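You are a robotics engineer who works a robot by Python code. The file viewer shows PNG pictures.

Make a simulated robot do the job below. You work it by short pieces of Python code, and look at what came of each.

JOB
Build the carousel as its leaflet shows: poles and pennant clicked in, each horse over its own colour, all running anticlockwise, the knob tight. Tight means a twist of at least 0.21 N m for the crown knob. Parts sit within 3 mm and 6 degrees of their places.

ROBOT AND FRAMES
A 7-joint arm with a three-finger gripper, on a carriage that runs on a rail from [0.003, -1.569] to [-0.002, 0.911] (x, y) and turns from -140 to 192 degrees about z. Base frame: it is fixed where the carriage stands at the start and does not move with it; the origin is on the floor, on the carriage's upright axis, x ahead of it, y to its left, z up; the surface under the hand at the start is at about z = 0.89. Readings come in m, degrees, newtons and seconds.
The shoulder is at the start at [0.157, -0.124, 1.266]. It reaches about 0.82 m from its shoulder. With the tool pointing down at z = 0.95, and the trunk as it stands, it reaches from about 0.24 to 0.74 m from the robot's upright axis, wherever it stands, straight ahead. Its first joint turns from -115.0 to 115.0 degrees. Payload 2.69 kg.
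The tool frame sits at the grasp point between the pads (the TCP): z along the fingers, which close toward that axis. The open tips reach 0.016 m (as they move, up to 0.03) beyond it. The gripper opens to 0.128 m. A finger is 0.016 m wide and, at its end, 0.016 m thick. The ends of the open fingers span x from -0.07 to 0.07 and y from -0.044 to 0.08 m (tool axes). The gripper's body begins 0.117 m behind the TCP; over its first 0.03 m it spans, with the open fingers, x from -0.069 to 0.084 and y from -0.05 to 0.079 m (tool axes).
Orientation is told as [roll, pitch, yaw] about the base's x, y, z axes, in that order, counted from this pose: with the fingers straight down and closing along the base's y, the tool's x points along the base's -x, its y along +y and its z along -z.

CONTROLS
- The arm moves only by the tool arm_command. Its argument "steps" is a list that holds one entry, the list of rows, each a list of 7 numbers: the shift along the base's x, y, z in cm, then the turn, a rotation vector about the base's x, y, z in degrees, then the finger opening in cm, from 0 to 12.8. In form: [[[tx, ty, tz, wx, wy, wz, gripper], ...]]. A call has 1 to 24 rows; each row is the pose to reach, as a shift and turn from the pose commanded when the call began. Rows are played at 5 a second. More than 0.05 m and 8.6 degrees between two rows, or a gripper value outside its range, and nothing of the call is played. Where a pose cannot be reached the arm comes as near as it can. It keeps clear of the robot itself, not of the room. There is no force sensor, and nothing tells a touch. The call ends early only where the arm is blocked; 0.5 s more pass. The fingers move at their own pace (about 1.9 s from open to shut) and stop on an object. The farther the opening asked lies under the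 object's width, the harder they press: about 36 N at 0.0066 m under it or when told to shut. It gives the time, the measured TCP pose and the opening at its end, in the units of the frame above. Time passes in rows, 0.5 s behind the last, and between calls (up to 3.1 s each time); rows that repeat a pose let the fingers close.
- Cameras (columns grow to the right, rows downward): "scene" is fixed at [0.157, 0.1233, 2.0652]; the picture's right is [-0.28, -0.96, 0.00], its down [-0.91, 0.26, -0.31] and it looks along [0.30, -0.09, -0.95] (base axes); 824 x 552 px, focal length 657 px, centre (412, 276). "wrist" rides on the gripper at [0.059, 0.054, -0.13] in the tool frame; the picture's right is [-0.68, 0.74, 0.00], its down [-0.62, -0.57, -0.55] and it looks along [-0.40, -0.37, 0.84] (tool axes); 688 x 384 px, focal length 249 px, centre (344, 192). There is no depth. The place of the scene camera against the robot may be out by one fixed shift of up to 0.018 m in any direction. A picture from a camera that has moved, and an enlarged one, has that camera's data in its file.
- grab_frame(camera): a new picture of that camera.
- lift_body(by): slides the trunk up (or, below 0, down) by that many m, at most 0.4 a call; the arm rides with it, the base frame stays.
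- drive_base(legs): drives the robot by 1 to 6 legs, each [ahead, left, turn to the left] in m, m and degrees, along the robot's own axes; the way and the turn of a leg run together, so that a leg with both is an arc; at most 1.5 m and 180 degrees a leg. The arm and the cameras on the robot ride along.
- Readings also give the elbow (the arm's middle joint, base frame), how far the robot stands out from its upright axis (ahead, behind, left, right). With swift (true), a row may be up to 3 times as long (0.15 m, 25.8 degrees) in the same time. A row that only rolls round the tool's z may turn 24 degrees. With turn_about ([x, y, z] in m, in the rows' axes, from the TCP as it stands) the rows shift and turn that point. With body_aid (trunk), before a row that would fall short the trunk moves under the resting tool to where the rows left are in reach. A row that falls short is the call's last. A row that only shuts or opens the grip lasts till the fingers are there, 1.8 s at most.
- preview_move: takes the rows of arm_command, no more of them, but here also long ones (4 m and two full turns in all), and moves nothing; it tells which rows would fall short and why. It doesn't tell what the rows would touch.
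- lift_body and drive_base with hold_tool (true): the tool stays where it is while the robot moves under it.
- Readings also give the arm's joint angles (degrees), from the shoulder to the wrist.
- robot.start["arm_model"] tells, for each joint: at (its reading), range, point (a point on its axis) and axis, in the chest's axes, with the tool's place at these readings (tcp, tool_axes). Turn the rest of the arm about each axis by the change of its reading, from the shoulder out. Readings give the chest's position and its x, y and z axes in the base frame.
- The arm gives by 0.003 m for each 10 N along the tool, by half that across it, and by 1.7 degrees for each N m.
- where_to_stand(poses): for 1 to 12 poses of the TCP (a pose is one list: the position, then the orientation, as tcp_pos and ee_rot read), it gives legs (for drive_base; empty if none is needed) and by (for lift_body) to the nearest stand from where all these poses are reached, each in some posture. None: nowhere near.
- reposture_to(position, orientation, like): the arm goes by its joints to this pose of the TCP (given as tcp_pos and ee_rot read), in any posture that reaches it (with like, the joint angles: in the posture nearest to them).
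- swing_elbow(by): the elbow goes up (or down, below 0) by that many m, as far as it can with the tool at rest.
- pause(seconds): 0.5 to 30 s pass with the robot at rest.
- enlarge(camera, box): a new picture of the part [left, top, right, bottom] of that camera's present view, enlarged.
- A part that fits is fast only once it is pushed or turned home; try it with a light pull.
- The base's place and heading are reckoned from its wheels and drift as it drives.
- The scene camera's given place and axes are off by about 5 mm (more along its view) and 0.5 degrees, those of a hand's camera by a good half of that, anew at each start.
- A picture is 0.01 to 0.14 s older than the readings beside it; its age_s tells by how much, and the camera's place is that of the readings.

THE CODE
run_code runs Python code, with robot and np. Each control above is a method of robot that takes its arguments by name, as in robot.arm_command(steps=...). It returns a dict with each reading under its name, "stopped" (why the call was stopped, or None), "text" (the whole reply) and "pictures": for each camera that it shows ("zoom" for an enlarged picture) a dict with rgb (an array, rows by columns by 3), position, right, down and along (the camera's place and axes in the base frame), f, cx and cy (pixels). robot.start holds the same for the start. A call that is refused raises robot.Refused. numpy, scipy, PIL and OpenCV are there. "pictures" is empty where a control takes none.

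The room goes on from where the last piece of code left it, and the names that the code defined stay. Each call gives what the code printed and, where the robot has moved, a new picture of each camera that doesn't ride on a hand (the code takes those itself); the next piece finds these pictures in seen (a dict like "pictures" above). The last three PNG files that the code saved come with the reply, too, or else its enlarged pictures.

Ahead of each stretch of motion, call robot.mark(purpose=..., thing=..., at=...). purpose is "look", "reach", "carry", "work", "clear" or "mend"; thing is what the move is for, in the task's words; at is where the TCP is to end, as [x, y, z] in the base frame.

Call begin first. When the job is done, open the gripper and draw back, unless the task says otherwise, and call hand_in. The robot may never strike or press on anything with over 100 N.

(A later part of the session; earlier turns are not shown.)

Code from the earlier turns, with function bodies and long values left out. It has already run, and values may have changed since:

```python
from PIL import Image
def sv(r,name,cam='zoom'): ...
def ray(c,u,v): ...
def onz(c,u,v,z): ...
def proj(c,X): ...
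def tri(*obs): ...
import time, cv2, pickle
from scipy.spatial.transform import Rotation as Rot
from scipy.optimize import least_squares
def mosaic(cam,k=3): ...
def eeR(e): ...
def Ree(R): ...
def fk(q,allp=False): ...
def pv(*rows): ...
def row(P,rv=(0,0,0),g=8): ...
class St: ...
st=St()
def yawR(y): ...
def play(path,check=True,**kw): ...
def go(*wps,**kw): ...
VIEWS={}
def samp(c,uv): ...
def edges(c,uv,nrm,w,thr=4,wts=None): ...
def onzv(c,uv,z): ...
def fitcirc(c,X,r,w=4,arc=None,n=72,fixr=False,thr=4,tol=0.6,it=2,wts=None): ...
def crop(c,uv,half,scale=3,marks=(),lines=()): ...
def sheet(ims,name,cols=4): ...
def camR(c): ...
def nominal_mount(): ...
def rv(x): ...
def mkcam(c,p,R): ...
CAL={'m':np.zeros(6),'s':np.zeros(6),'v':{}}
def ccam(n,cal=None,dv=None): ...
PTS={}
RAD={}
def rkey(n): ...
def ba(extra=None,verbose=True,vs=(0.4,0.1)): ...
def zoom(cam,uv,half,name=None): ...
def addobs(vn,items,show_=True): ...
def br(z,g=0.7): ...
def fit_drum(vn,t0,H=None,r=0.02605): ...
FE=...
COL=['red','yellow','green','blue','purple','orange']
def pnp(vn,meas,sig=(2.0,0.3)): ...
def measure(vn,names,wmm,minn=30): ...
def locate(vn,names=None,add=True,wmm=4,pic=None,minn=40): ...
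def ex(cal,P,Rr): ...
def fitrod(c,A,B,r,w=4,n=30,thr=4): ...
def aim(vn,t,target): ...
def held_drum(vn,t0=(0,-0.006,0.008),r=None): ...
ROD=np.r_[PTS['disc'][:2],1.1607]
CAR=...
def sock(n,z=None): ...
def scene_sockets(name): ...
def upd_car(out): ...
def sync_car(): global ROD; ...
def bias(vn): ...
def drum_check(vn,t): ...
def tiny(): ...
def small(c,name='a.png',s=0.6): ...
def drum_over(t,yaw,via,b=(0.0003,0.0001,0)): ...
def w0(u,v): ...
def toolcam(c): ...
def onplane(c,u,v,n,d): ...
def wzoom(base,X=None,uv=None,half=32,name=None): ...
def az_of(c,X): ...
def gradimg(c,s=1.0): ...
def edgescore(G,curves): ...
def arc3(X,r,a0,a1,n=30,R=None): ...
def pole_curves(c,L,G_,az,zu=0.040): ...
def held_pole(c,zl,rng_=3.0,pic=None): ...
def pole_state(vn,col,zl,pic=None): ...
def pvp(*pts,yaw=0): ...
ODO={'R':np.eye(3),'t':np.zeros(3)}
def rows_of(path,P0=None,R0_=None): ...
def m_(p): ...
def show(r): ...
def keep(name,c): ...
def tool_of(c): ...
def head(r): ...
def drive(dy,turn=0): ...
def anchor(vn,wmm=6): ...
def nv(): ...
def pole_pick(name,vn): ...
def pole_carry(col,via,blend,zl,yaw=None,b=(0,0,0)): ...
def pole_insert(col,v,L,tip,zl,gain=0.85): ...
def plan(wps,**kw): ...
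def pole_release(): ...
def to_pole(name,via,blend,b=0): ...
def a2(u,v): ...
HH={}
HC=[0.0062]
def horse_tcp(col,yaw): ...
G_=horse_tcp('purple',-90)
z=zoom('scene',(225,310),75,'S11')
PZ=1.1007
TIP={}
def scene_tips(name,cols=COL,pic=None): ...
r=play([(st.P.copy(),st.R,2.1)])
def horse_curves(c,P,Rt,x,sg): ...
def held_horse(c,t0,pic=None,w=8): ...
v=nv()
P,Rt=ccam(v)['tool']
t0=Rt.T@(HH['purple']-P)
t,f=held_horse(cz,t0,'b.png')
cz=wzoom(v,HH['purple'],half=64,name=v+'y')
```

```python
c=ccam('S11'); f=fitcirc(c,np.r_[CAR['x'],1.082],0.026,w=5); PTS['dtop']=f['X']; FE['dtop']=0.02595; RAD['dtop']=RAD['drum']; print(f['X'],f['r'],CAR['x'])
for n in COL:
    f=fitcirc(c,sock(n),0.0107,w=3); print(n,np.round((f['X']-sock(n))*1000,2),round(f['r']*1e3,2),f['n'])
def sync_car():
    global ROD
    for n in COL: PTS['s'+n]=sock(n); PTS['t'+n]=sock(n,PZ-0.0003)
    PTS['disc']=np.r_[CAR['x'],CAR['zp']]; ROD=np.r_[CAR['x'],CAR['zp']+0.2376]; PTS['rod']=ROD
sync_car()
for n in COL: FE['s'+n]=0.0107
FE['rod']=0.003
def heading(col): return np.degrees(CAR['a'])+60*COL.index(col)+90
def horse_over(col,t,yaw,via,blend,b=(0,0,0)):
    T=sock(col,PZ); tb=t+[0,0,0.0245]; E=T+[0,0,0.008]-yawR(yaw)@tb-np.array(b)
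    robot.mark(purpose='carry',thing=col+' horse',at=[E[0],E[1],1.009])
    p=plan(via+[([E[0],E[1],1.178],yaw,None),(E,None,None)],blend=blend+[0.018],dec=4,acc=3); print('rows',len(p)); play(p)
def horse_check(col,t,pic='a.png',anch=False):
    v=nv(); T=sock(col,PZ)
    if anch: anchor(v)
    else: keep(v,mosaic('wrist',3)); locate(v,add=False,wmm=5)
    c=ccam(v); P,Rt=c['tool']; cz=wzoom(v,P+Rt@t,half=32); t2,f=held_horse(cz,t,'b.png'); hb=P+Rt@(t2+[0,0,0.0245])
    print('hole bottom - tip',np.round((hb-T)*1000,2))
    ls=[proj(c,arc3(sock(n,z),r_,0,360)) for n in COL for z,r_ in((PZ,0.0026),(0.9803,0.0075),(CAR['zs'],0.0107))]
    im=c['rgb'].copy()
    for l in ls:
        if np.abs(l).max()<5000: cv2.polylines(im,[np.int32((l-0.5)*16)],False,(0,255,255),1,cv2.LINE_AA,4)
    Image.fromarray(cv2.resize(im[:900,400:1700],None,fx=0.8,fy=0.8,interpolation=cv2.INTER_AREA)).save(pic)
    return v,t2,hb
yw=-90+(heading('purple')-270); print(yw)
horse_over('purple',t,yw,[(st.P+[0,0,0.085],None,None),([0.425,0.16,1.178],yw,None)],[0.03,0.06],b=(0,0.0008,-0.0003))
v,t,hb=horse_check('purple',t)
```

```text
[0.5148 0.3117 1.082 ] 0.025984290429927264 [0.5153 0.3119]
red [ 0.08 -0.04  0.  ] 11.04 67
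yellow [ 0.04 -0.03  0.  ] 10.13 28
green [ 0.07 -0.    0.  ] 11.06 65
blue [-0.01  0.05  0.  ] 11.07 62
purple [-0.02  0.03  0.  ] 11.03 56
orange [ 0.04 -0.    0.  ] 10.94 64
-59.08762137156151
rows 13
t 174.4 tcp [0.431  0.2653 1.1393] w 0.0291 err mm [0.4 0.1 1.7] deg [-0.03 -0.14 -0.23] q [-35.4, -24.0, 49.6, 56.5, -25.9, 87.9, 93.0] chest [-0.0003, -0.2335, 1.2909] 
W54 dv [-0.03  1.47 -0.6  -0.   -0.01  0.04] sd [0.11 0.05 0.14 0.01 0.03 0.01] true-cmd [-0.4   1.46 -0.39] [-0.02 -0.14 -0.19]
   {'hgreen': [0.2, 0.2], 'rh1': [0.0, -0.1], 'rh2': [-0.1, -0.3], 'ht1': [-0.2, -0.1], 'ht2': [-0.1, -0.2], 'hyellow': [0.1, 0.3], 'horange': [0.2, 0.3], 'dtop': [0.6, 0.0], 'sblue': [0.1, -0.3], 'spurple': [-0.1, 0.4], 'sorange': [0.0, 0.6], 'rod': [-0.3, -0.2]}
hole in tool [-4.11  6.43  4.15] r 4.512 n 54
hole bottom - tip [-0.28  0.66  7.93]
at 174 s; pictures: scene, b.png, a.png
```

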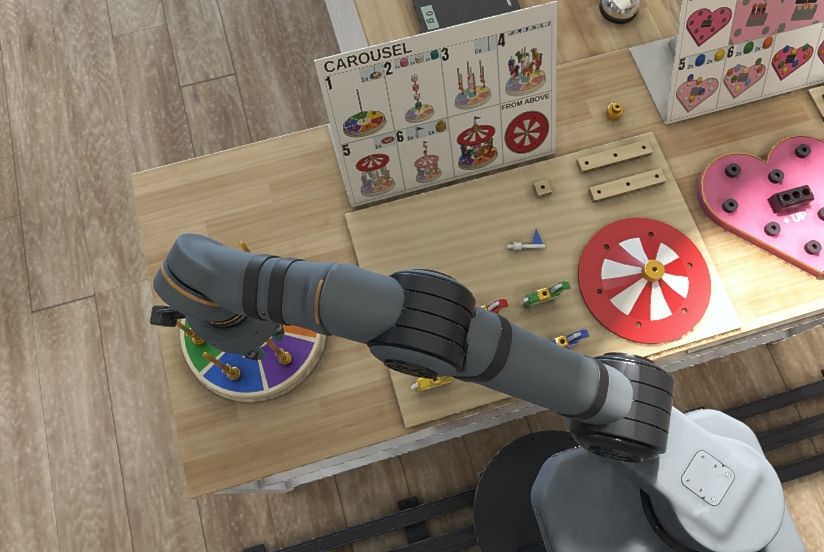

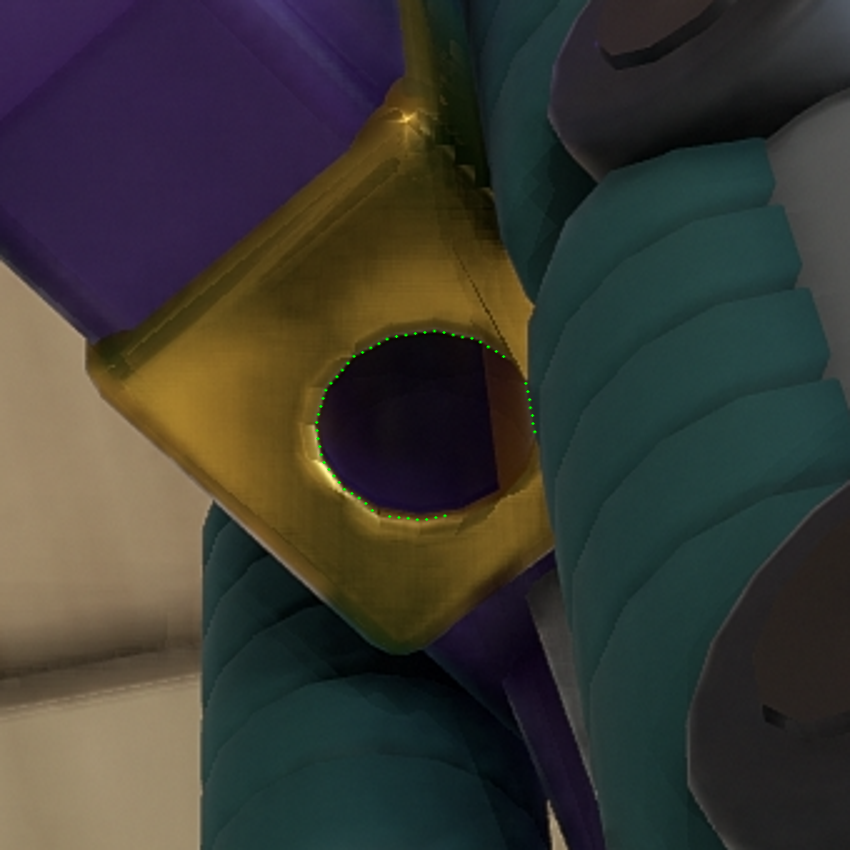

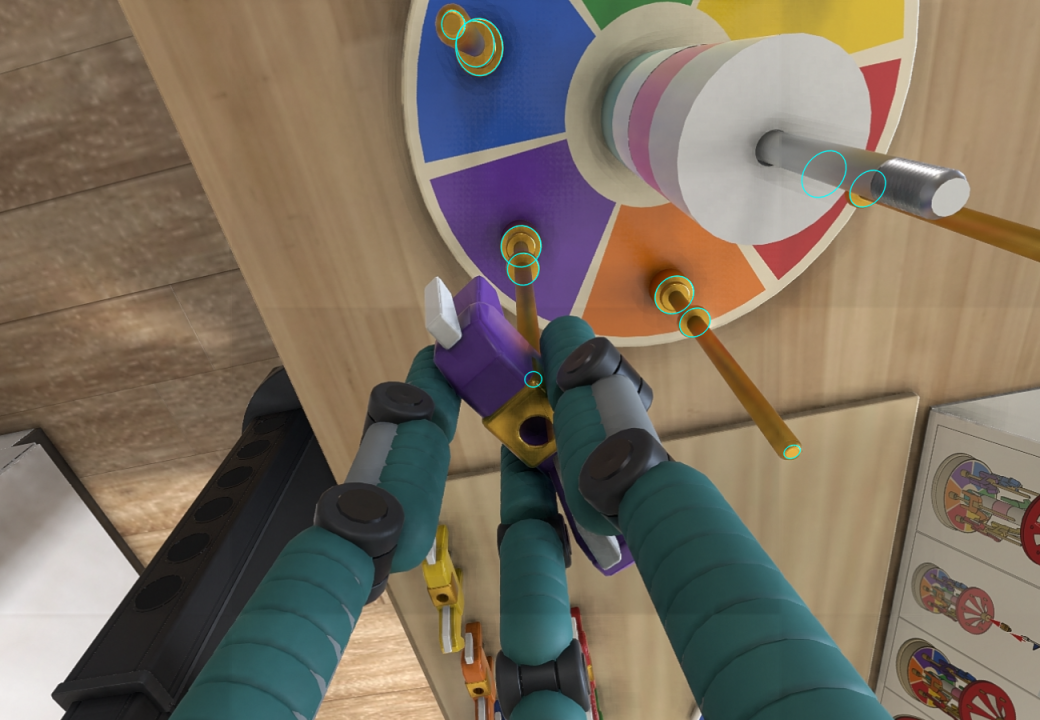

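```python
for n in COL: FE['s'+n]=0.011
def horse_down(col,v,t,hb):
    T=sock(col,PZ); b0=bias(v)[2]; P0=st.P-np.r_[(hb-T)[:2]*0.85,0]; zf=P0[2]-(hb[2]-0.9803)
    go((P0-[0,0,0.003],None,None),(P0-[0,0,0.028],None,None),vmax=0.008,blend=0.003,acc=1,dec=1)
    v1,t1,hb1=horse_check(col,t)
    assert np.abs(t1-t).max()<0.001 and bias(v1)[2]-b0<0.0012,'blocked'
    e=(hb1-T)[:2]; go(([st.P[0]-0.5*e[0],st.P[1]-0.5*e[1],zf-0.0007],None,None),vmax=0.018)
    v2,t2,hb2=horse_check(col,t); print('bottom above collar mm',round((hb2[2]-0.9803)*1000,2),'give',round((bias(v2)[2]-b0)*1000,2))
    return v2
v2=horse_down('purple',v,t,hb)
```

```text
t 175.8 tcp [0.4313 0.2648 1.1099] w 0.0291 err mm [0.4 0.2 0.3] deg [-0.03 -0.14 -0.23] q [-33.9, -25.9, 51.5, 59.5, -23.5, 81.7, 95.8] chest [-0.0002, -0.2336, 1.2909] 
W55 dv [-0.44  1.39 -0.56 -0.03  0.   -0.02] sd [0.12 0.07 0.12 0.01 0.04 0.01] true-cmd [-0.04  1.24 -0.14] [-0.08 -0.11 -0.25]
   {'hgreen': [0.0, 0.2], 'rh1': [-0.1, -0.3], 'rh2': [-0.1, -0.4], 'hyellow': [0.1, 0.3], 'horange': [0.2, 0.3], 'hblue': [-0.1, 0.1], 'dtop': [1.1, 0.1], 'sblue': [0.1, -0.7], 'spurple': [-0.1, 0.3], 'sorange': [0.0, 0.6], 'rod': [-0.3, -0.2]}
hole in tool [-4.11  6.46  4.15] r 4.54 n 47
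hole bottom - tip [  0.34  -0.15 -19.82]
t 177.7 tcp [0.4311 0.2646 1.0136] w 0.0291 err mm [ 0.4 -0.1  5. ] deg [ 0.12 -0.39 -0.33] q [-31.4, -29.2, 61.4, 63.5, -17.8, 64.2, 102.7] chest [-0.0013, -0.2336, 1.2907] 
W56 dv [-0.26  1.07  0.49 -0.11  0.11  0.06] sd [0.21 0.17 0.31 0.03 0.07 0.03] true-cmd [-0.23  1.22  3.23] [ 0.05 -0.21 -0.27]
   {'rh1': [-0.0, 0.0], 'hyellow': [-0.0, 0.1], 'horange': [0.1, -0.0], 'sorange': [-0.0, -0.0]}
hole in tool [-4.26  6.41  4.15] r 4.649 n 33
hole bottom - tip [   0.06   -0.17 -117.47]
bottom above collar mm 2.93 give 3.62
at 178 s; pictures: scene, b.png, a.png
```

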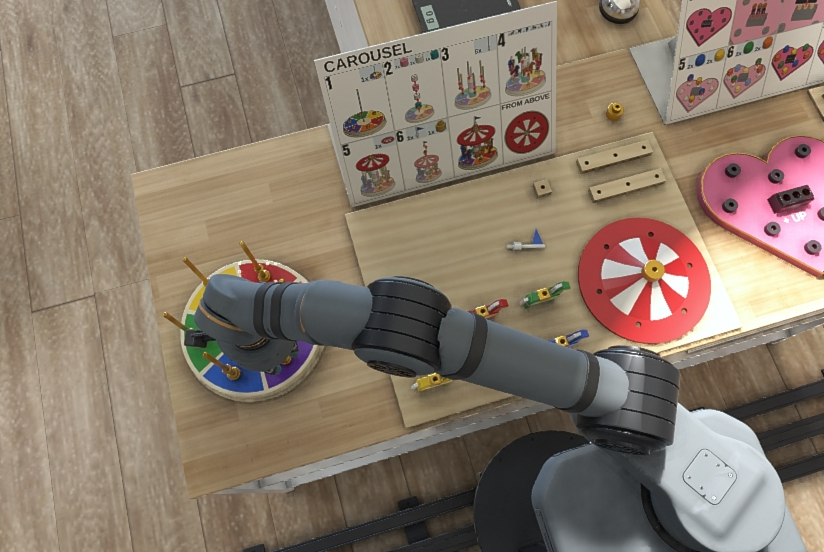

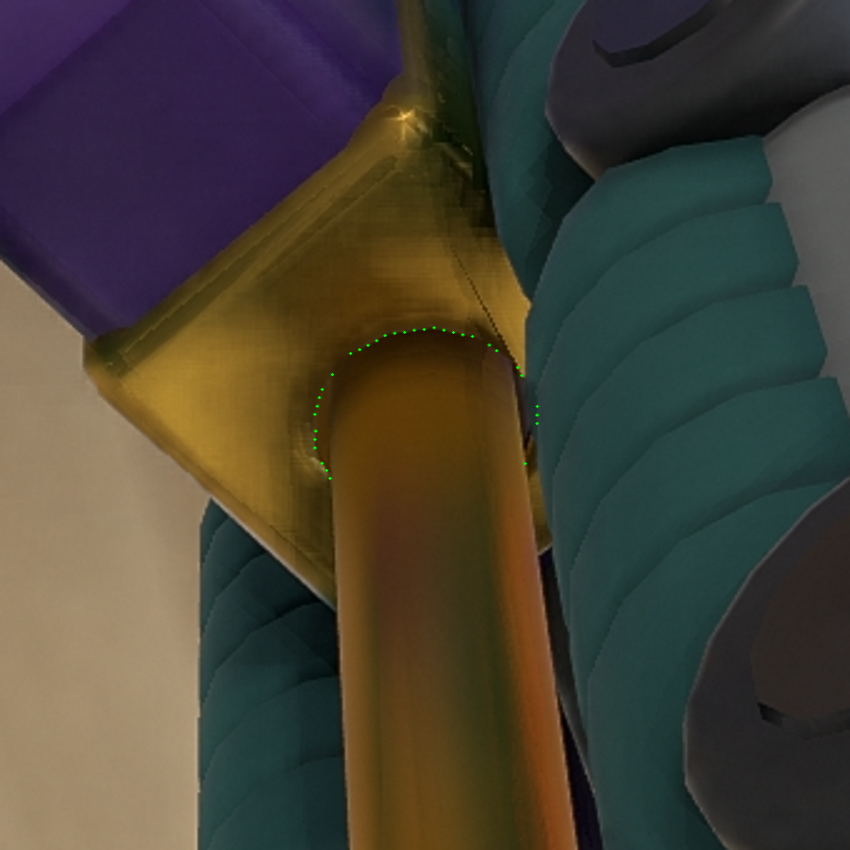

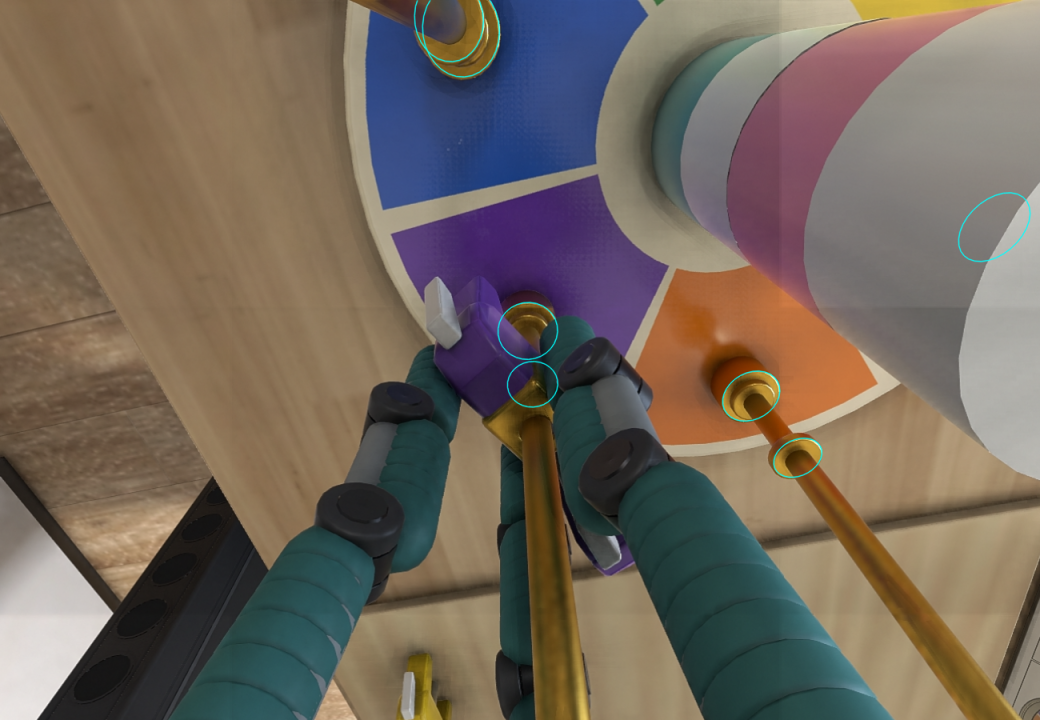

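```python
robot.mark(purpose='clear',thing='purple horse',at=[st.P[0],st.P[1],1.16])
play([(st.P+[0,0,0.0033],st.R,st.g),(st.P+[0,0,0.0033],st.R,5.4)])
v=nv(); keep(v,mosaic('wrist',3)); locate(v,add=False)
c1=ccam(v2); c2=ccam(v)
a=crop(c1,(1030,480),220,1.6); b=crop(c2,(1030,480),220,1.6); sheet([a,b],'a.png',2)
print(c1['tool'][0],c2['tool'][0])
```

```text
t 178.6 tcp [0.4307 0.266  1.0115] w 0.0536 err mm [ 0.   1.3 -0.4] deg [ 0.07 -0.31 -0.43] q [-31.3, -29.3, 61.3, 63.9, -17.7, 64.1, 102.8] chest [-0.0015, -0.2339, 1.2895] 
W57 dv [-0.7   1.25 -0.49  0.01 -0.14  0.06] sd [0.92 0.98 1.24 0.11 0.17 0.1 ] true-cmd [-0.5   1.51 -0.78] [ 0.08 -0.41 -0.27]
   {'hgreen': [0.0, 0.0], 'hyellow': [-0.0, 0.0], 'horange': [0.0, -0.1]}
[0.4304 0.2659 1.0118] [0.4302 0.2661 1.0111]
at 179 s; pictures: scene, a.png
```

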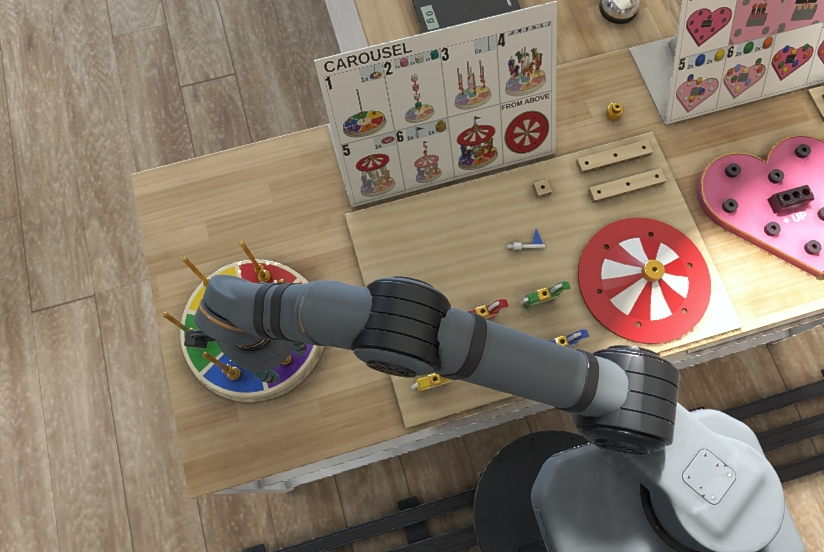

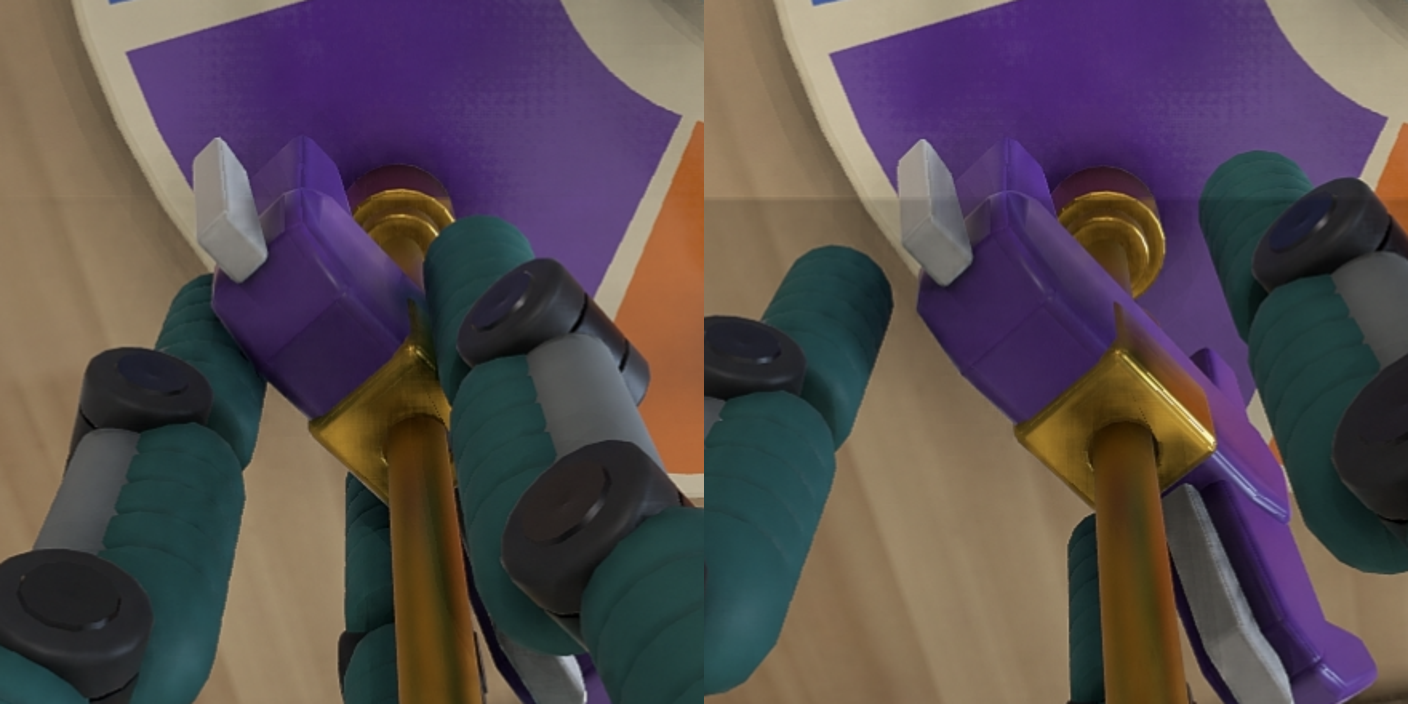

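```python
HB=0.027
def horse_over(col,t,yaw,via,blend,b=(0,0,0),off=(0,0,0),zend=None):
    T=sock(col,PZ); tb=t+[0,0,HB]; E=T+[0,0,0.008]-yawR(yaw)@tb-np.array(b)-np.array(off)
    robot.mark(purpose='carry',thing=col+' horse',at=[E[0]+off[0],E[1]+off[1],1.012])
    p=plan(via+[([E[0],E[1],1.18],yaw,None),(E,None,None)],blend=blend+[0.018],dec=4,acc=3); print('rows',len(p)); play(p)
def horse_check(col,t,pic='a.png',anch=False):
    v=nv(); T=sock(col,PZ)
    if anch: anchor(v)
    else: keep(v,mosaic('wrist',3)); locate(v,add=False,wmm=5)
    c=ccam(v); P,Rt=c['tool']; cz=wzoom(v,P+Rt@t,half=32)
    try: t2,f=held_horse(cz,t,None)
    except Exception: t2=t; print('hole not fitted')
    hb=P+Rt@(t2+[0,0,HB]); print('hole bottom - tip',np.round((hb-T)*1000,2))
    ls=[proj(c,arc3(sock(n,z),r_,0,360)) for n in COL for z,r_ in((PZ,0.0026),(CAR['zs'],0.011))]+[proj(c,arc3(P+Rt@t2,0.0045,0,360))]
    im=c['rgb'].copy()
    for l in ls:
        if np.abs(l).max()<5000: cv2.polylines(im,[np.int32((l-0.5)*16)],False,(0,255,255),1,cv2.LINE_AA,4)
    Image.fromarray(cv2.resize(im[:900,400:1700],None,fx=0.7,fy=0.7,interpolation=cv2.INTER_AREA)).save(pic)
    return v,t2,hb
def horse_down(col,v,t,hb):
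    T=sock(col,PZ); b0=bias(v)[2]; P0=st.P-np.r_[(hb-T)[:2]*0.85,0]; zf=P0[2]-(hb[2]-0.9805); z1=P0[2]-(hb[2]-PZ)
    go(([P0[0],P0[1],z1+0.005],None,None),([P0[0],P0[1],z1-0.02],None,None),vmax=0.008,blend=0.003,acc=1,dec=1)
    v1,t1,hb1=horse_check(col,t,'b.png')
    assert np.abs(t1-t).max()<0.001 and bias(v1)[2]-b0<0.0012,'blocked'
    e=(hb1-T)[:2]; go(([st.P[0]-0.5*e[0],st.P[1]-0.5*e[1],zf-0.0005],None,None),vmax=0.018)
    v2,t2,hb2=horse_check(col,t,'b.png'); print('bottom above collar mm',round((hb2[2]-0.9805)*1000,2),'give',round((bias(v2)[2]-b0)*1000,2))
    return v2
def horse_grip(col):
    r=play([(st.P.copy(),st.R,2.1)]) if st.g>2.2 else st.last
    FE.pop('h'+col,None); v=nv(); keep(v,mosaic('wrist',3)); locate(v,add=False); P,Rt=ccam(v)['tool']; t0=Rt.T@(HH[col]-P); print('peg in tool',t0*1000)
    cz=wzoom(v,HH[col],half=32); t,f=held_horse(cz,t0); Image.fromarray(crop(ccam(v),(1030,500),220,1.5)).save('c.png')
    assert 0.027<r['grip_width']<0.032
    return t
def horse_release(col):
    robot.mark(purpose='clear',thing=col+' horse',at=[st.P[0],st.P[1],1.16]); play([(st.P.copy(),st.R,5.4)])
st.P=st.P+[-0.0002,0.0014,-0.0004]; ODO['t']=ODO['t']+[-0.0002,0.0013,0]; HC[0]=0.0064
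G_=horse_tcp('red',-90)-[0,0.001,0]; robot.mark(purpose='reach',thing='red horse',at=list(G_))
go(([st.P[0],st.P[1],1.175],None,None),([G_[0],G_[1]+0.04,1.12],-85,None),([G_[0],G_[1],1.06],-90,None),([G_[0],G_[1],1.02],None,None),blend=[0.025,0.08,0.03],dec=4)
v=nv(); keep(v,mosaic('wrist',3)); locate(v,add=False); P,Rt=ccam(v)['tool']; h=Rt.T@(HH['red']-P)*1000; print('hole in tool',h)
z=zoom('scene',(240,320),85,'S12'); Image.fromarray(z['rgb']).save('b.png')
assert abs(h[1]-6.4)<1.3 and abs(h[0])<4
dz=G_[2]-P[2]; r=robot.lift_body(by=float(dz)); st.P=st.P+[0,0,dz]; st.last=r; show(r)
t=horse_grip('red')
```

```text
t 182.2 tcp [ 0.4139 -0.0857  1.0202] w 0.0536 err mm [0.  0.2 0.2] deg [-0.3  -0.2  -0.11] q [6.5, -46.6, 30.4, 137.7, -4.7, 13.8, 127.9] chest [-0.0008, -0.2328, 1.2918] 
W58 dv [ 0.32  0.56  0.06  0.01  0.02 -0.  ] sd [0.1  0.06 0.1  0.01 0.03 0.01] true-cmd [0.45 0.37 0.21] [-0.21 -0.13 -0.12]
   {'block': [0.2, -0.0], 'hred': [0.1, 0.2], 'rh1': [-0.2, -0.1], 'rh2': [-0.1, -0.1], 'rh5': [-0.1, -0.1], 'ht1': [0.1, 0.1], 'ht2': [0.1, 0.3], 'kn1': [-0.1, -0.1], 'kn2': [-0.1, -0.1], 'kn3': [-0.0, -0.2], 'hyellow': [-0.0, -0.0]}
hole in tool [-1.0751  5.7842 74.3704]
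t 183.7 tcp [ 0.4136 -0.0855  0.9519] w 0.0536 err mm [-0.3  0.4  2.3] deg [-0.2  -0.3  -0.11] q [7.4, -48.0, 30.5, 137.1, -4.9, 14.3, 128.3] chest [-0.0003, -0.2329, 1.2222] 
t 185.1 tcp [ 0.4142 -0.0854  0.9513] w 0.0291 err mm [0.3 0.5 1.7] deg [-0.2  -0.3  -0.11] q [7.5, -48.0, 30.7, 137.2, -4.8, 14.0, 128.4] chest [-0.0, -0.2328, 1.2222] 
W59 dv [ 0.28  0.26 -0.5  -0.05  0.01  0.07] sd [0.12 0.08 0.1  0.02 0.05 0.02] true-cmd [0.26 0.71 0.04] [-0.2  -0.23 -0.05]
   {'rh1': [-0.0, 0.1], 'rh2': [-0.0, -0.1], 'rh5': [0.1, -0.0], 'ht2': [0.0, 0.1], 'hyellow': [-0.0, -0.0]}
peg in tool [-1.6891  6.1231  3.867 ]
hole in tool [-1.58  6.42  3.87] r 4.61 n 51
at 185 s; pictures: scene, b.png, c.png
```

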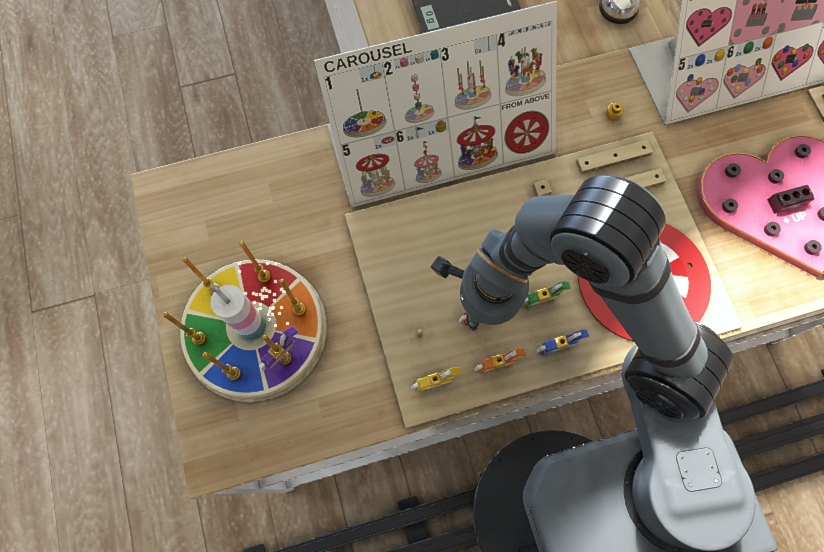

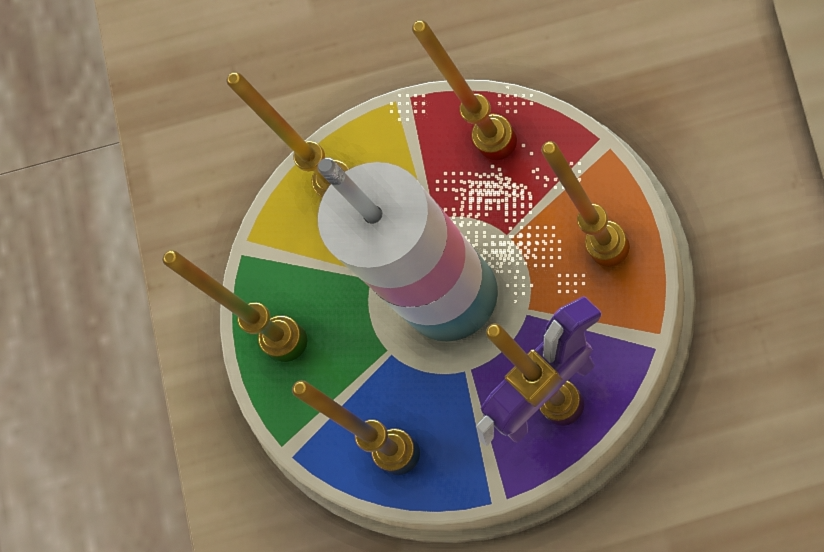

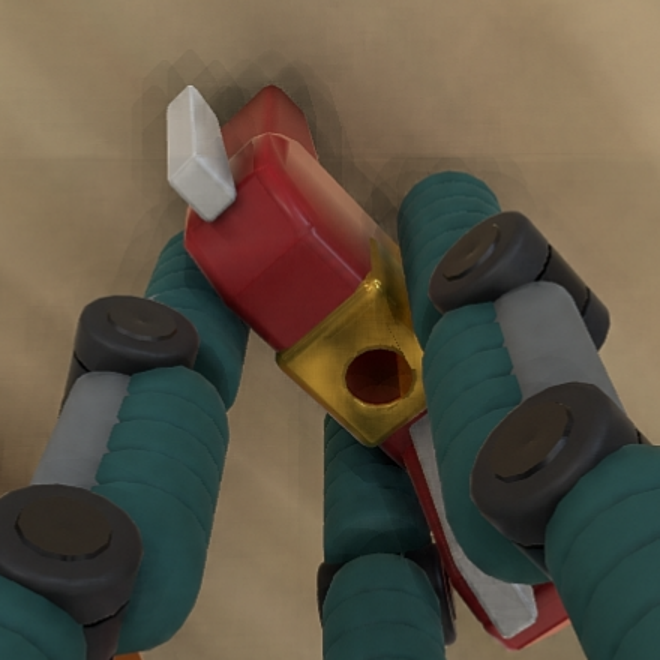

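```python
yw=-90+(heading('red')-270)%360; print(yw); dy=0.355
E=sock('red',PZ)-yawR(yw)@t; robot.mark(purpose='carry',thing='red horse',at=[E[0],E[1],1.012])
go((st.P+[0,0,0.08],None,None),([0.52,E[1]-dy,1.12],-10,None),([E[0],E[1]-dy,1.175],yw,None),blend=[0.025,0.05])
drive(dy)
v,t,hb=horse_check('red',t,anch=True)
```

```text
60.91237862843849
t 190.2 tcp [ 0.6004 -0.0912  1.1762] w 0.0291 err mm [1.6 0.2 1.2] deg [ 0.22 -0.01 -0.23] q [7.7, -30.5, 31.7, 64.9, -30.7, 100.2, -68.9] chest [0.0002, -0.2327, 1.2222] 
t 193.0 tcp [0.5994 0.2628 1.1761] w 0.0291 err mm [1.5 0.5 1.7] deg [ 0.22 -0.01 -0.23] q [7.7, -30.6, 31.6, 65.0, -30.7, 100.1, -68.7] chest [-0.0013, 0.123, 1.2216] 
base [-0.0015, 0.1252, -0.1] chest heading -0.178
W60 dv [ 1.28 -2.22  0.42  0.21  0.08  0.04] sd [0.09 0.25 0.35 0.05 0.03 0.07] true-cmd [ 2.77 -1.43  1.69] [ 0.41  0.1  -0.23]
   {'dtop': [1.2, -0.2], 'sred': [-0.1, 0.1], 'syellow': [0.2, 0.3], 'sorange': [-0.3, -0.1], 'rod': [-0.2, 0.1]}
anchored [0.6007 0.2609 1.1744] odo yaw 0.022 at base [ 1.6 -2.5  0. ]
hole in tool [-1.58  6.43  3.87] r 4.596 n 62
hole bottom - tip [ 1.81 -2.51 44.56]
at 193 s; pictures: scene, a.png
```

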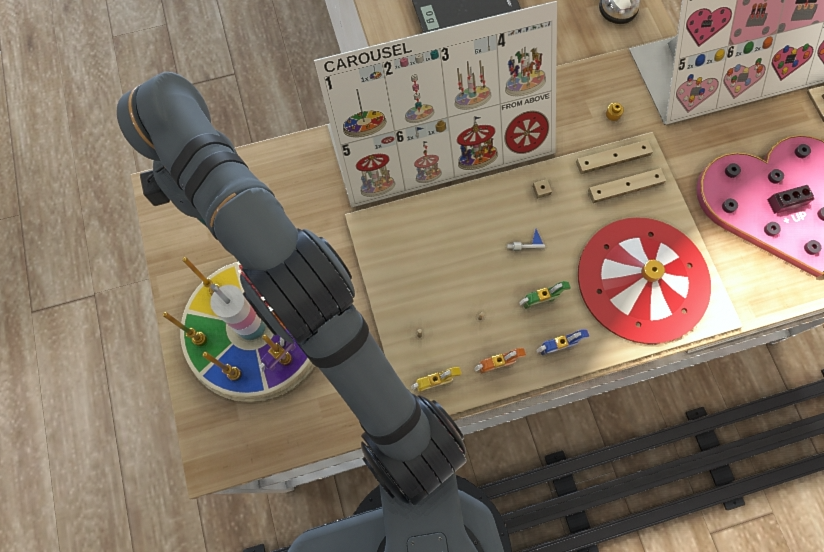

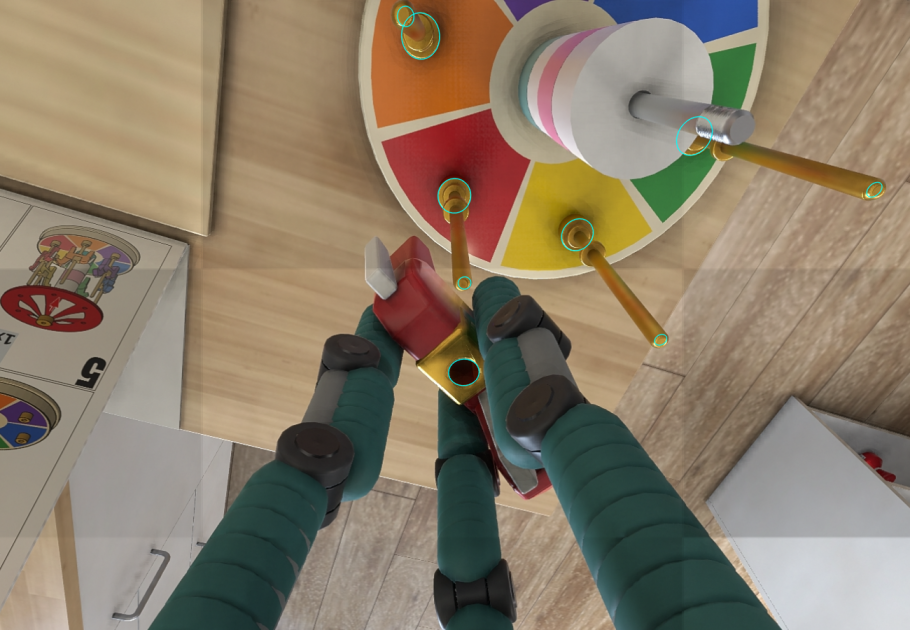

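```python
def tip_seen(v,col):
    T=sock(col,PZ); cz=wzoom(v,T,half=32,name=v+'t'); f=fitcirc(cz,T,0.0026,w=8); fr=fitrod(cz,T-[0,0,0.05],T-[0,0,0.012],0.0039,w=6,n=10)
    print('tip seen off',np.round((f['X']-T)*1000,2),f['n'],'side',np.round(np.median(fr['off'])*1000,2)); return f['X']-T
d=tip_seen(v,'red'); assert np.abs(d).max()<0.001
hb2=hb.copy(); hb2[:2]=sock('red')[:2]+(hb-sock('red'))[:2]/0.9
v2=horse_down('red',v,t,hb2)
```

```text
tip seen off [ 0.66 -0.58  0.  ] 42 side 0.61
t 195.4 tcp [0.5993 0.262  1.1104] w 0.0291 err mm [ 0.3 -1.2  0.6] deg [ 0.26 -0.15 -0.13] q [11.7, -36.2, 34.3, 76.1, -23.5, 82.3, -59.9] chest [-0.0014, 0.1234, 1.2216] 
W61 dv [-0.07  0.79  0.47  0.12  0.14 -0.06] sd [0.06 0.29 0.28 0.09 0.03 0.08] true-cmd [-0.    0.38  0.88] [ 0.34  0.06 -0.22]
   {'dtop': [2.9, -0.0], 'sred': [0.0, 0.7], 'sorange': [-0.1, -0.3], 'rod': [-0.1, -0.0]}
hole in tool [-1.57  6.42  3.87] r 4.612 n 68
hole bottom - tip [  0.12   0.19 -20.82]
t 197.3 tcp [0.5997 0.2632 1.0138] w 0.0291 err mm [0.8 0.1 4.7] deg [ 0.35 -0.2  -0.23] q [15.2, -40.6, 43.2, 84.6, -16.1, 60.8, -51.8] chest [-0.0021, 0.1228, 1.222] 
W62 dv [-0.37  0.17 -0.03  0.    0.01  0.01] sd [0.79 1.09 1.69 0.29 0.3  0.29] true-cmd [0.46 0.53 2.54] [ 0.24 -0.1  -0.16]
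   {'syellow': [0.0, -0.0]}
hole in tool [-1.45  6.37  3.87] r 4.809 n 31
hole bottom - tip [   0.59    0.06 -119.88]
bottom above collar mm 0.32 give 0.85
at 197 s; pictures: scene, b.png
```

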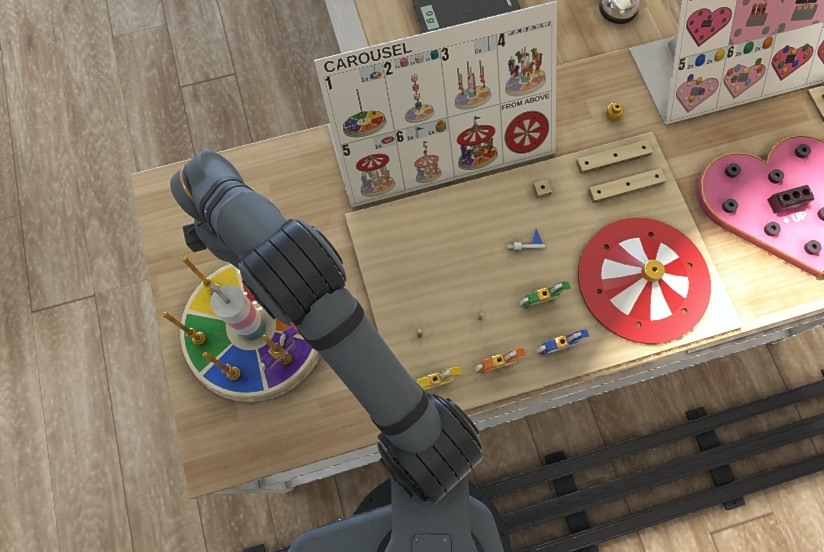

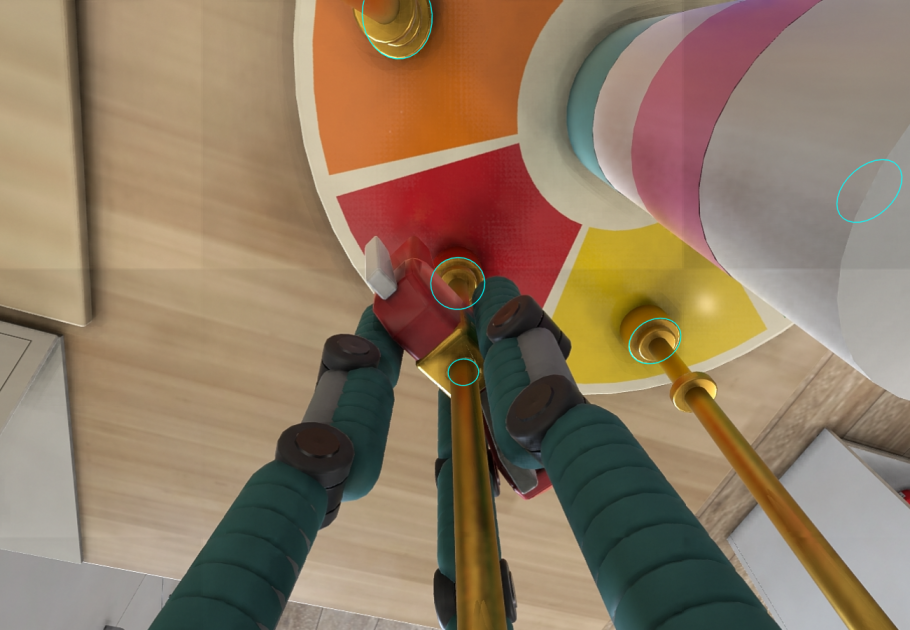

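```python
FE.pop('dtop',None); st.P=st.P+[0,0.0003,0.0012]
def horse_fetch(col,yaw,via=(),blend=(),dx=0.001):
    G_=horse_tcp(col,yaw)-[0,dx,0]; robot.mark(purpose='reach',thing=col+' horse',at=list(G_))
    p=plan([([st.P[0],st.P[1],1.175],None,None),*via,([G_[0],G_[1],1.075],yaw,5.4),([G_[0],G_[1],1.015],None,None)],blend=[0.025,*blend,0.04],dec=4); print('rows',len(p)); play(p)
    v=nv(); keep(v,mosaic('wrist',3)); locate(v,add=False); c=ccam(v); P,Rt=c['tool']
    f=fitcirc(c,HH[col],0.00455,w=5); print('hole seen off',np.round((f['X']-HH[col])*1000,2),f['n']); assert np.abs(f['X']-HH[col]).max()<0.0012
    z=zoom('scene',(240,320),85,'S_'+col); Image.fromarray(z['rgb']).save('b.png')
    Pn=G_-bias(v)*[0.8,0.8,1]; p=plan([(Pn+[0,0,0.035],None,None),(Pn,None,None)],vmax=0.022,blend=0.02); p.append((p[-1][0],p[-1][1],2.1)); play(p)
    return horse_grip(col)
horse_release('red')
t=horse_fetch('blue',90,[([0.50,0.06,1.17],72,None)],[0.1])
yw=90+(heading('blue')-270); print(yw)
horse_over('blue',t,yw,[(st.P+[0,0,0.1],None,None),([0.37,0.12,1.18],70,None)],[0.03,0.12])
v,t,hb=horse_check('blue',t)
```

```text
t 198.1 tcp [0.5981 0.2636 1.0111] w 0.0534 err mm [-0.8  0.2  0.8] deg [ 0.35 -0.2  -0.23] q [15.4, -40.9, 43.2, 85.1, -15.9, 60.2, -51.5] chest [-0.0017, 0.123, 1.2219] 
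rows 20
t 202.4 tcp [ 0.3372 -0.2024  1.0154] w 0.0534 err mm [ 0.3 -1.3  0.4] deg [ 0.3  -0.   -0.38] q [73.0, -36.2, 21.3, 127.6, -8.9, 36.1, -136.3] chest [-0.0018, 0.1228, 1.2224] 
W63 dv [-0.75  1.39  0.76  0.01  0.09 -0.03] sd [0.1  0.14 0.29 0.06 0.03 0.02] true-cmd [-0.72  1.22  0.93] [ 0.23  0.06 -0.32]
   {'block': [0.0, 0.1], 'rh0': [-0.1, -0.1], 'rh1': [0.1, 0.0], 'rh2': [-0.0, 0.1], 'kn1': [-0.0, -0.2], 'kf1': [-0.0, -0.1], 'hblue': [0.0, 0.0]}
hole seen off [ 0.   -0.02  0.  ] 68
t 205.2 tcp [ 0.3377 -0.2021  0.948 ] w 0.0294 err mm [ 0.3 -0.1 -0.9] deg [ 0.3  -0.1  -0.28] q [73.4, -36.7, 33.7, 129.6, -4.2, 19.3, -132.2] chest [-0.0019, 0.123, 1.2224] 
W64 dv [-0.2   0.94 -0.77 -0.02  0.01  0.01] sd [0.23 0.17 0.84 0.14 0.1  0.04] true-cmd [-0.27  1.09 -1.04] [ 0.16 -0.09 -0.27]
   {'block': [-0.0, -0.0], 'rh0': [0.0, -0.0], 'rh1': [-0.0, 0.0]}
peg in tool [1.154  6.6981 2.0104]
hole in tool [1.42 6.43 2.01] r 4.634 n 68
60.91237862843849
rows 20
t 209.7 tcp [0.442  0.3529 1.1373] w 0.0294 err mm [-1.  -0.8 -0.4] deg [ 0.21 -0.23  0.01] q [13.3, -63.2, 18.8, 95.4, -21.9, 77.4, -33.0] chest [-0.0011, 0.1225, 1.2217] 
W65 dv [-0.42  0.99  0.3   0.05  0.02  0.02] sd [0.88 0.93 0.8  0.25 0.27 0.08] true-cmd [-0.53  0.79  0.19] [ 0.16 -0.13 -0.02]
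   {'sblue': [0.0, -0.0], 'sorange': [-0.0, 0.0]}
hole in tool [1.36 6.4  2.01] r 4.621 n 66
hole bottom - tip [-0.41  0.91  8.18]
at 210 s; pictures: scene, b.png, c.png, a.png
```

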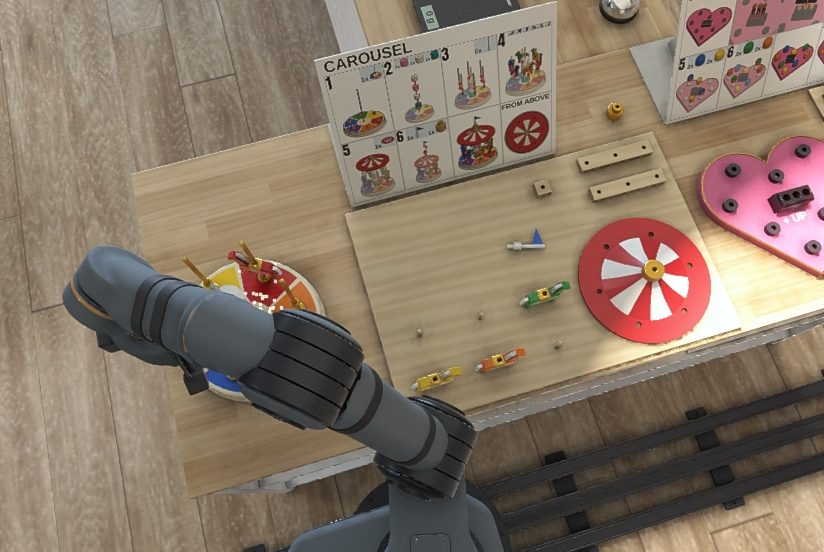

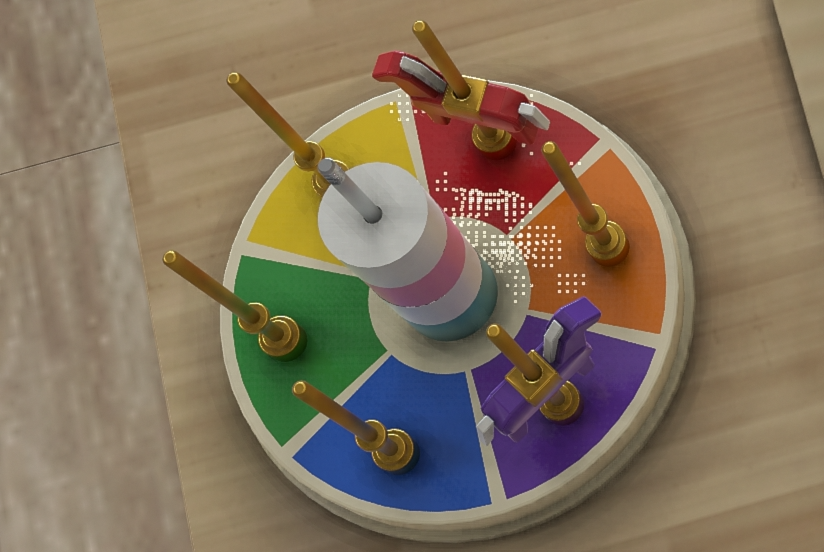

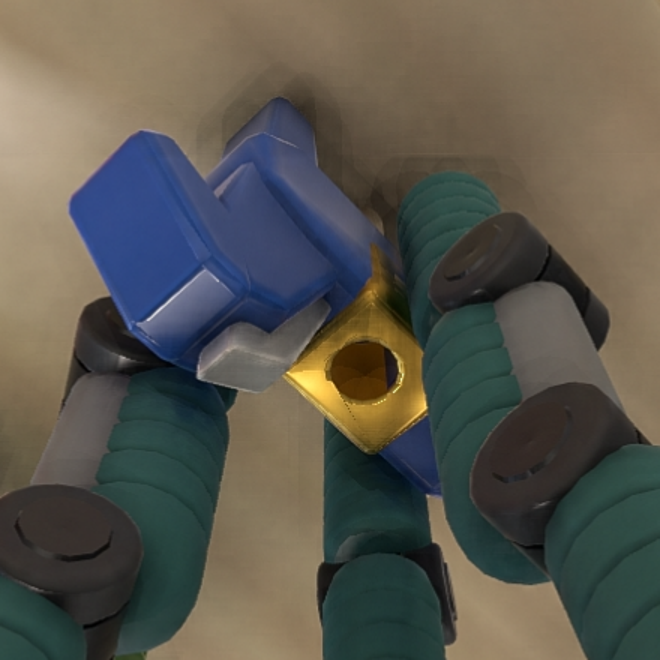

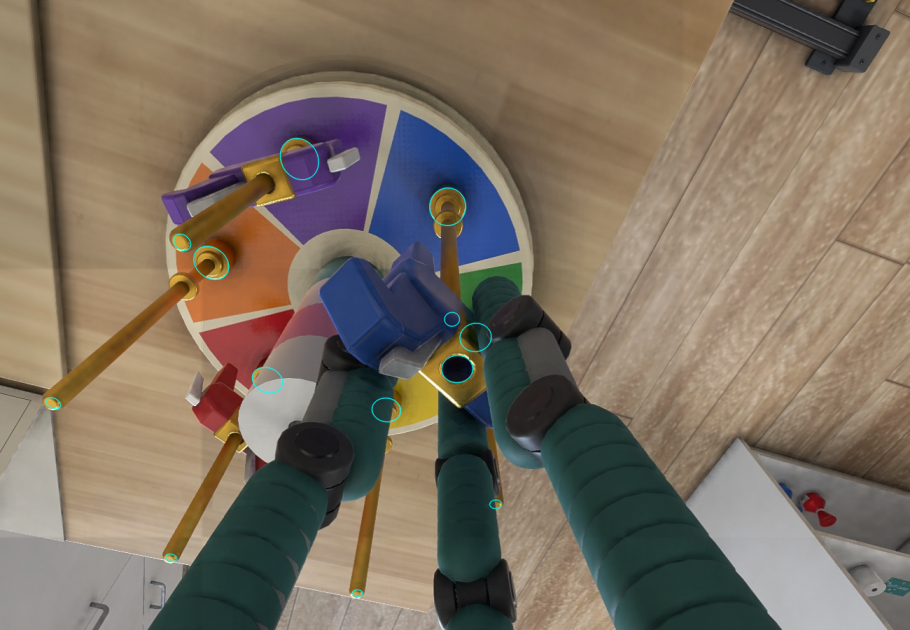

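```python
def measure_lines(vn,w=6):
    c=ccam(vn); out=[]
    for n,A,B,r_ in [(n,sock(n,1.02),sock(n,1.09),0.0039) for n in COL]+[('rod',np.r_[CAR['x'],1.09],np.r_[CAR['x'],1.138],0.004)]:
        if min((A-c['position'])@c['along'],(B-c['position'])@c['along'])<0.04: continue
        ua,ub=proj(c,A),proj(c,B)
        if np.linalg.norm(ua-ub)<25: continue
        fr=fitrod(c,A,B,r_,w=w,n=24); ok=np.abs(fr['r']-r_)<0.00025
        if ok.sum()<9: continue
        med=np.median(fr['off'][ok]); ok&=np.abs(fr['off']-med)<0.0004
        if ok.sum()<9: continue
        X=fr['X'][ok].mean(0); tg=(ub-ua)/np.linalg.norm(ub-ua)
        out.append((n,X,proj(c,X+fr['side'][ok].mean(0)*fr['off'][ok].mean()),np.array([tg[1],-tg[0]])))
    return out
def pnp(vn,meas,sig=(2.0,0.3),lines=()):
    sg=np.array(VIEWS[vn].get('sig',[sig[0]]*3+[sig[1]]*3))
    def f(d):
        c=ccam(vn,dv=d); res=[]
        for n,m in meas.items():
            res+=list((proj(c,PTS[n])-m['uv'])/0.3)
            if FE[n]>0.02:
                h=c['position'][2]-PTS[n][2]; res.append((RAD[rkey(n)]-m['k']*h)*c['f']/h/0.2)
        for n,X,uv,nr in lines: res.append((proj(c,X)-uv)@nr/0.5)
        return np.r_[res,d/sg]
    o=least_squares(f,CAL['v'].get(vn,np.zeros(6)),loss='cauchy',f_scale=3.0); CAL['v'][vn]=o.x
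    return o
USE_LINES=[True]
def locate(vn,names=None,add=False,wmm=4,pic=None,minn=40):
    names=names or list(FE); ml=(lambda w:measure_lines(vn,w)) if USE_LINES[0] else (lambda w:[])
    m=measure(vn,names,wmm,minn); pnp(vn,m,lines=ml(8)); m=measure(vn,names,1.0,minn); ls=ml(4); o=pnp(vn,m,lines=ls); c=ccam(vn)
    e={n:np.round(proj(c,PTS[n])-f['uv'],1).tolist() for n,f in m.items()}; e.update({'|'+n:round(float((proj(c,X)-uv)@nr),1) for n,X,uv,nr in ls})
    sd=np.sqrt(np.diag(np.linalg.inv(o.jac.T@o.jac))); P,Rt=c['tool']; cm=VIEWS[vn]['cmd']
    print(vn,'dv',np.round(CAL['v'][vn],2),'sd',np.round(sd,2),'true-cmd',np.round((P-cm[0])*1000,2),np.round(Rot.from_matrix(Rt@cm[1].T).as_rotvec(degrees=True),2)); print('  ',e)
    return e
locate('W61'); locate('W55'); locate(v); P,Rt=ccam(v)['tool']; hb=P+Rt@(t+[0,0,HB]); print((hb-sock('blue',PZ))*1000); tiny()
```

```text
W61 dv [-0.02  0.73  0.58  0.15  0.15 -0.02] sd [0.04 0.29 0.29 0.1  0.03 0.04] true-cmd [0.05 0.33 0.99] [ 0.37  0.07 -0.18]
   {'sred': [-0.0, 0.5], 'sorange': [0.0, -0.4], 'rod': [-0.0, -0.1], '|yellow': 0.7, '|green': -0.1, '|orange': 0.0, '|rod': -0.4}
W55 dv [-0.41  1.41 -0.61 -0.02  0.   -0.02] sd [0.12 0.08 0.13 0.01 0.04 0.01] true-cmd [-0.01  1.25 -0.19] [-0.08 -0.12 -0.25]
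   {'hgreen': [-0.0, 0.3], 'rh1': [-0.1, -0.2], 'rh2': [-0.2, -0.3], 'hyellow': [0.1, 0.5], 'horange': [0.2, 0.4], 'sblue': [0.1, -0.6], 'spurple': [-0.2, 0.4], 'sorange': [0.0, 0.7], 'rod': [-0.2, 0.2], '|red': 0.6, '|blue': -0.8, '|orange': 0.7, '|rod': 0.5}
W65 dv [ 0.03  1.62  0.39 -0.13  0.17  0.03] sd [0.29 0.22 0.57 0.07 0.11 0.05] true-cmd [-0.08  1.42  0.28] [-0.03  0.02 -0.01]
   {'sblue': [0.0, 0.0], 'sorange': [-0.1, -0.1], '|red': 0.1, '|yellow': 0.1, '|blue': -0.1, '|purple': -0.0, '|orange': 0.1}
[-0.0356  1.4448  8.2805]
at 210 s; pictures: none, as the robot has not moved
```

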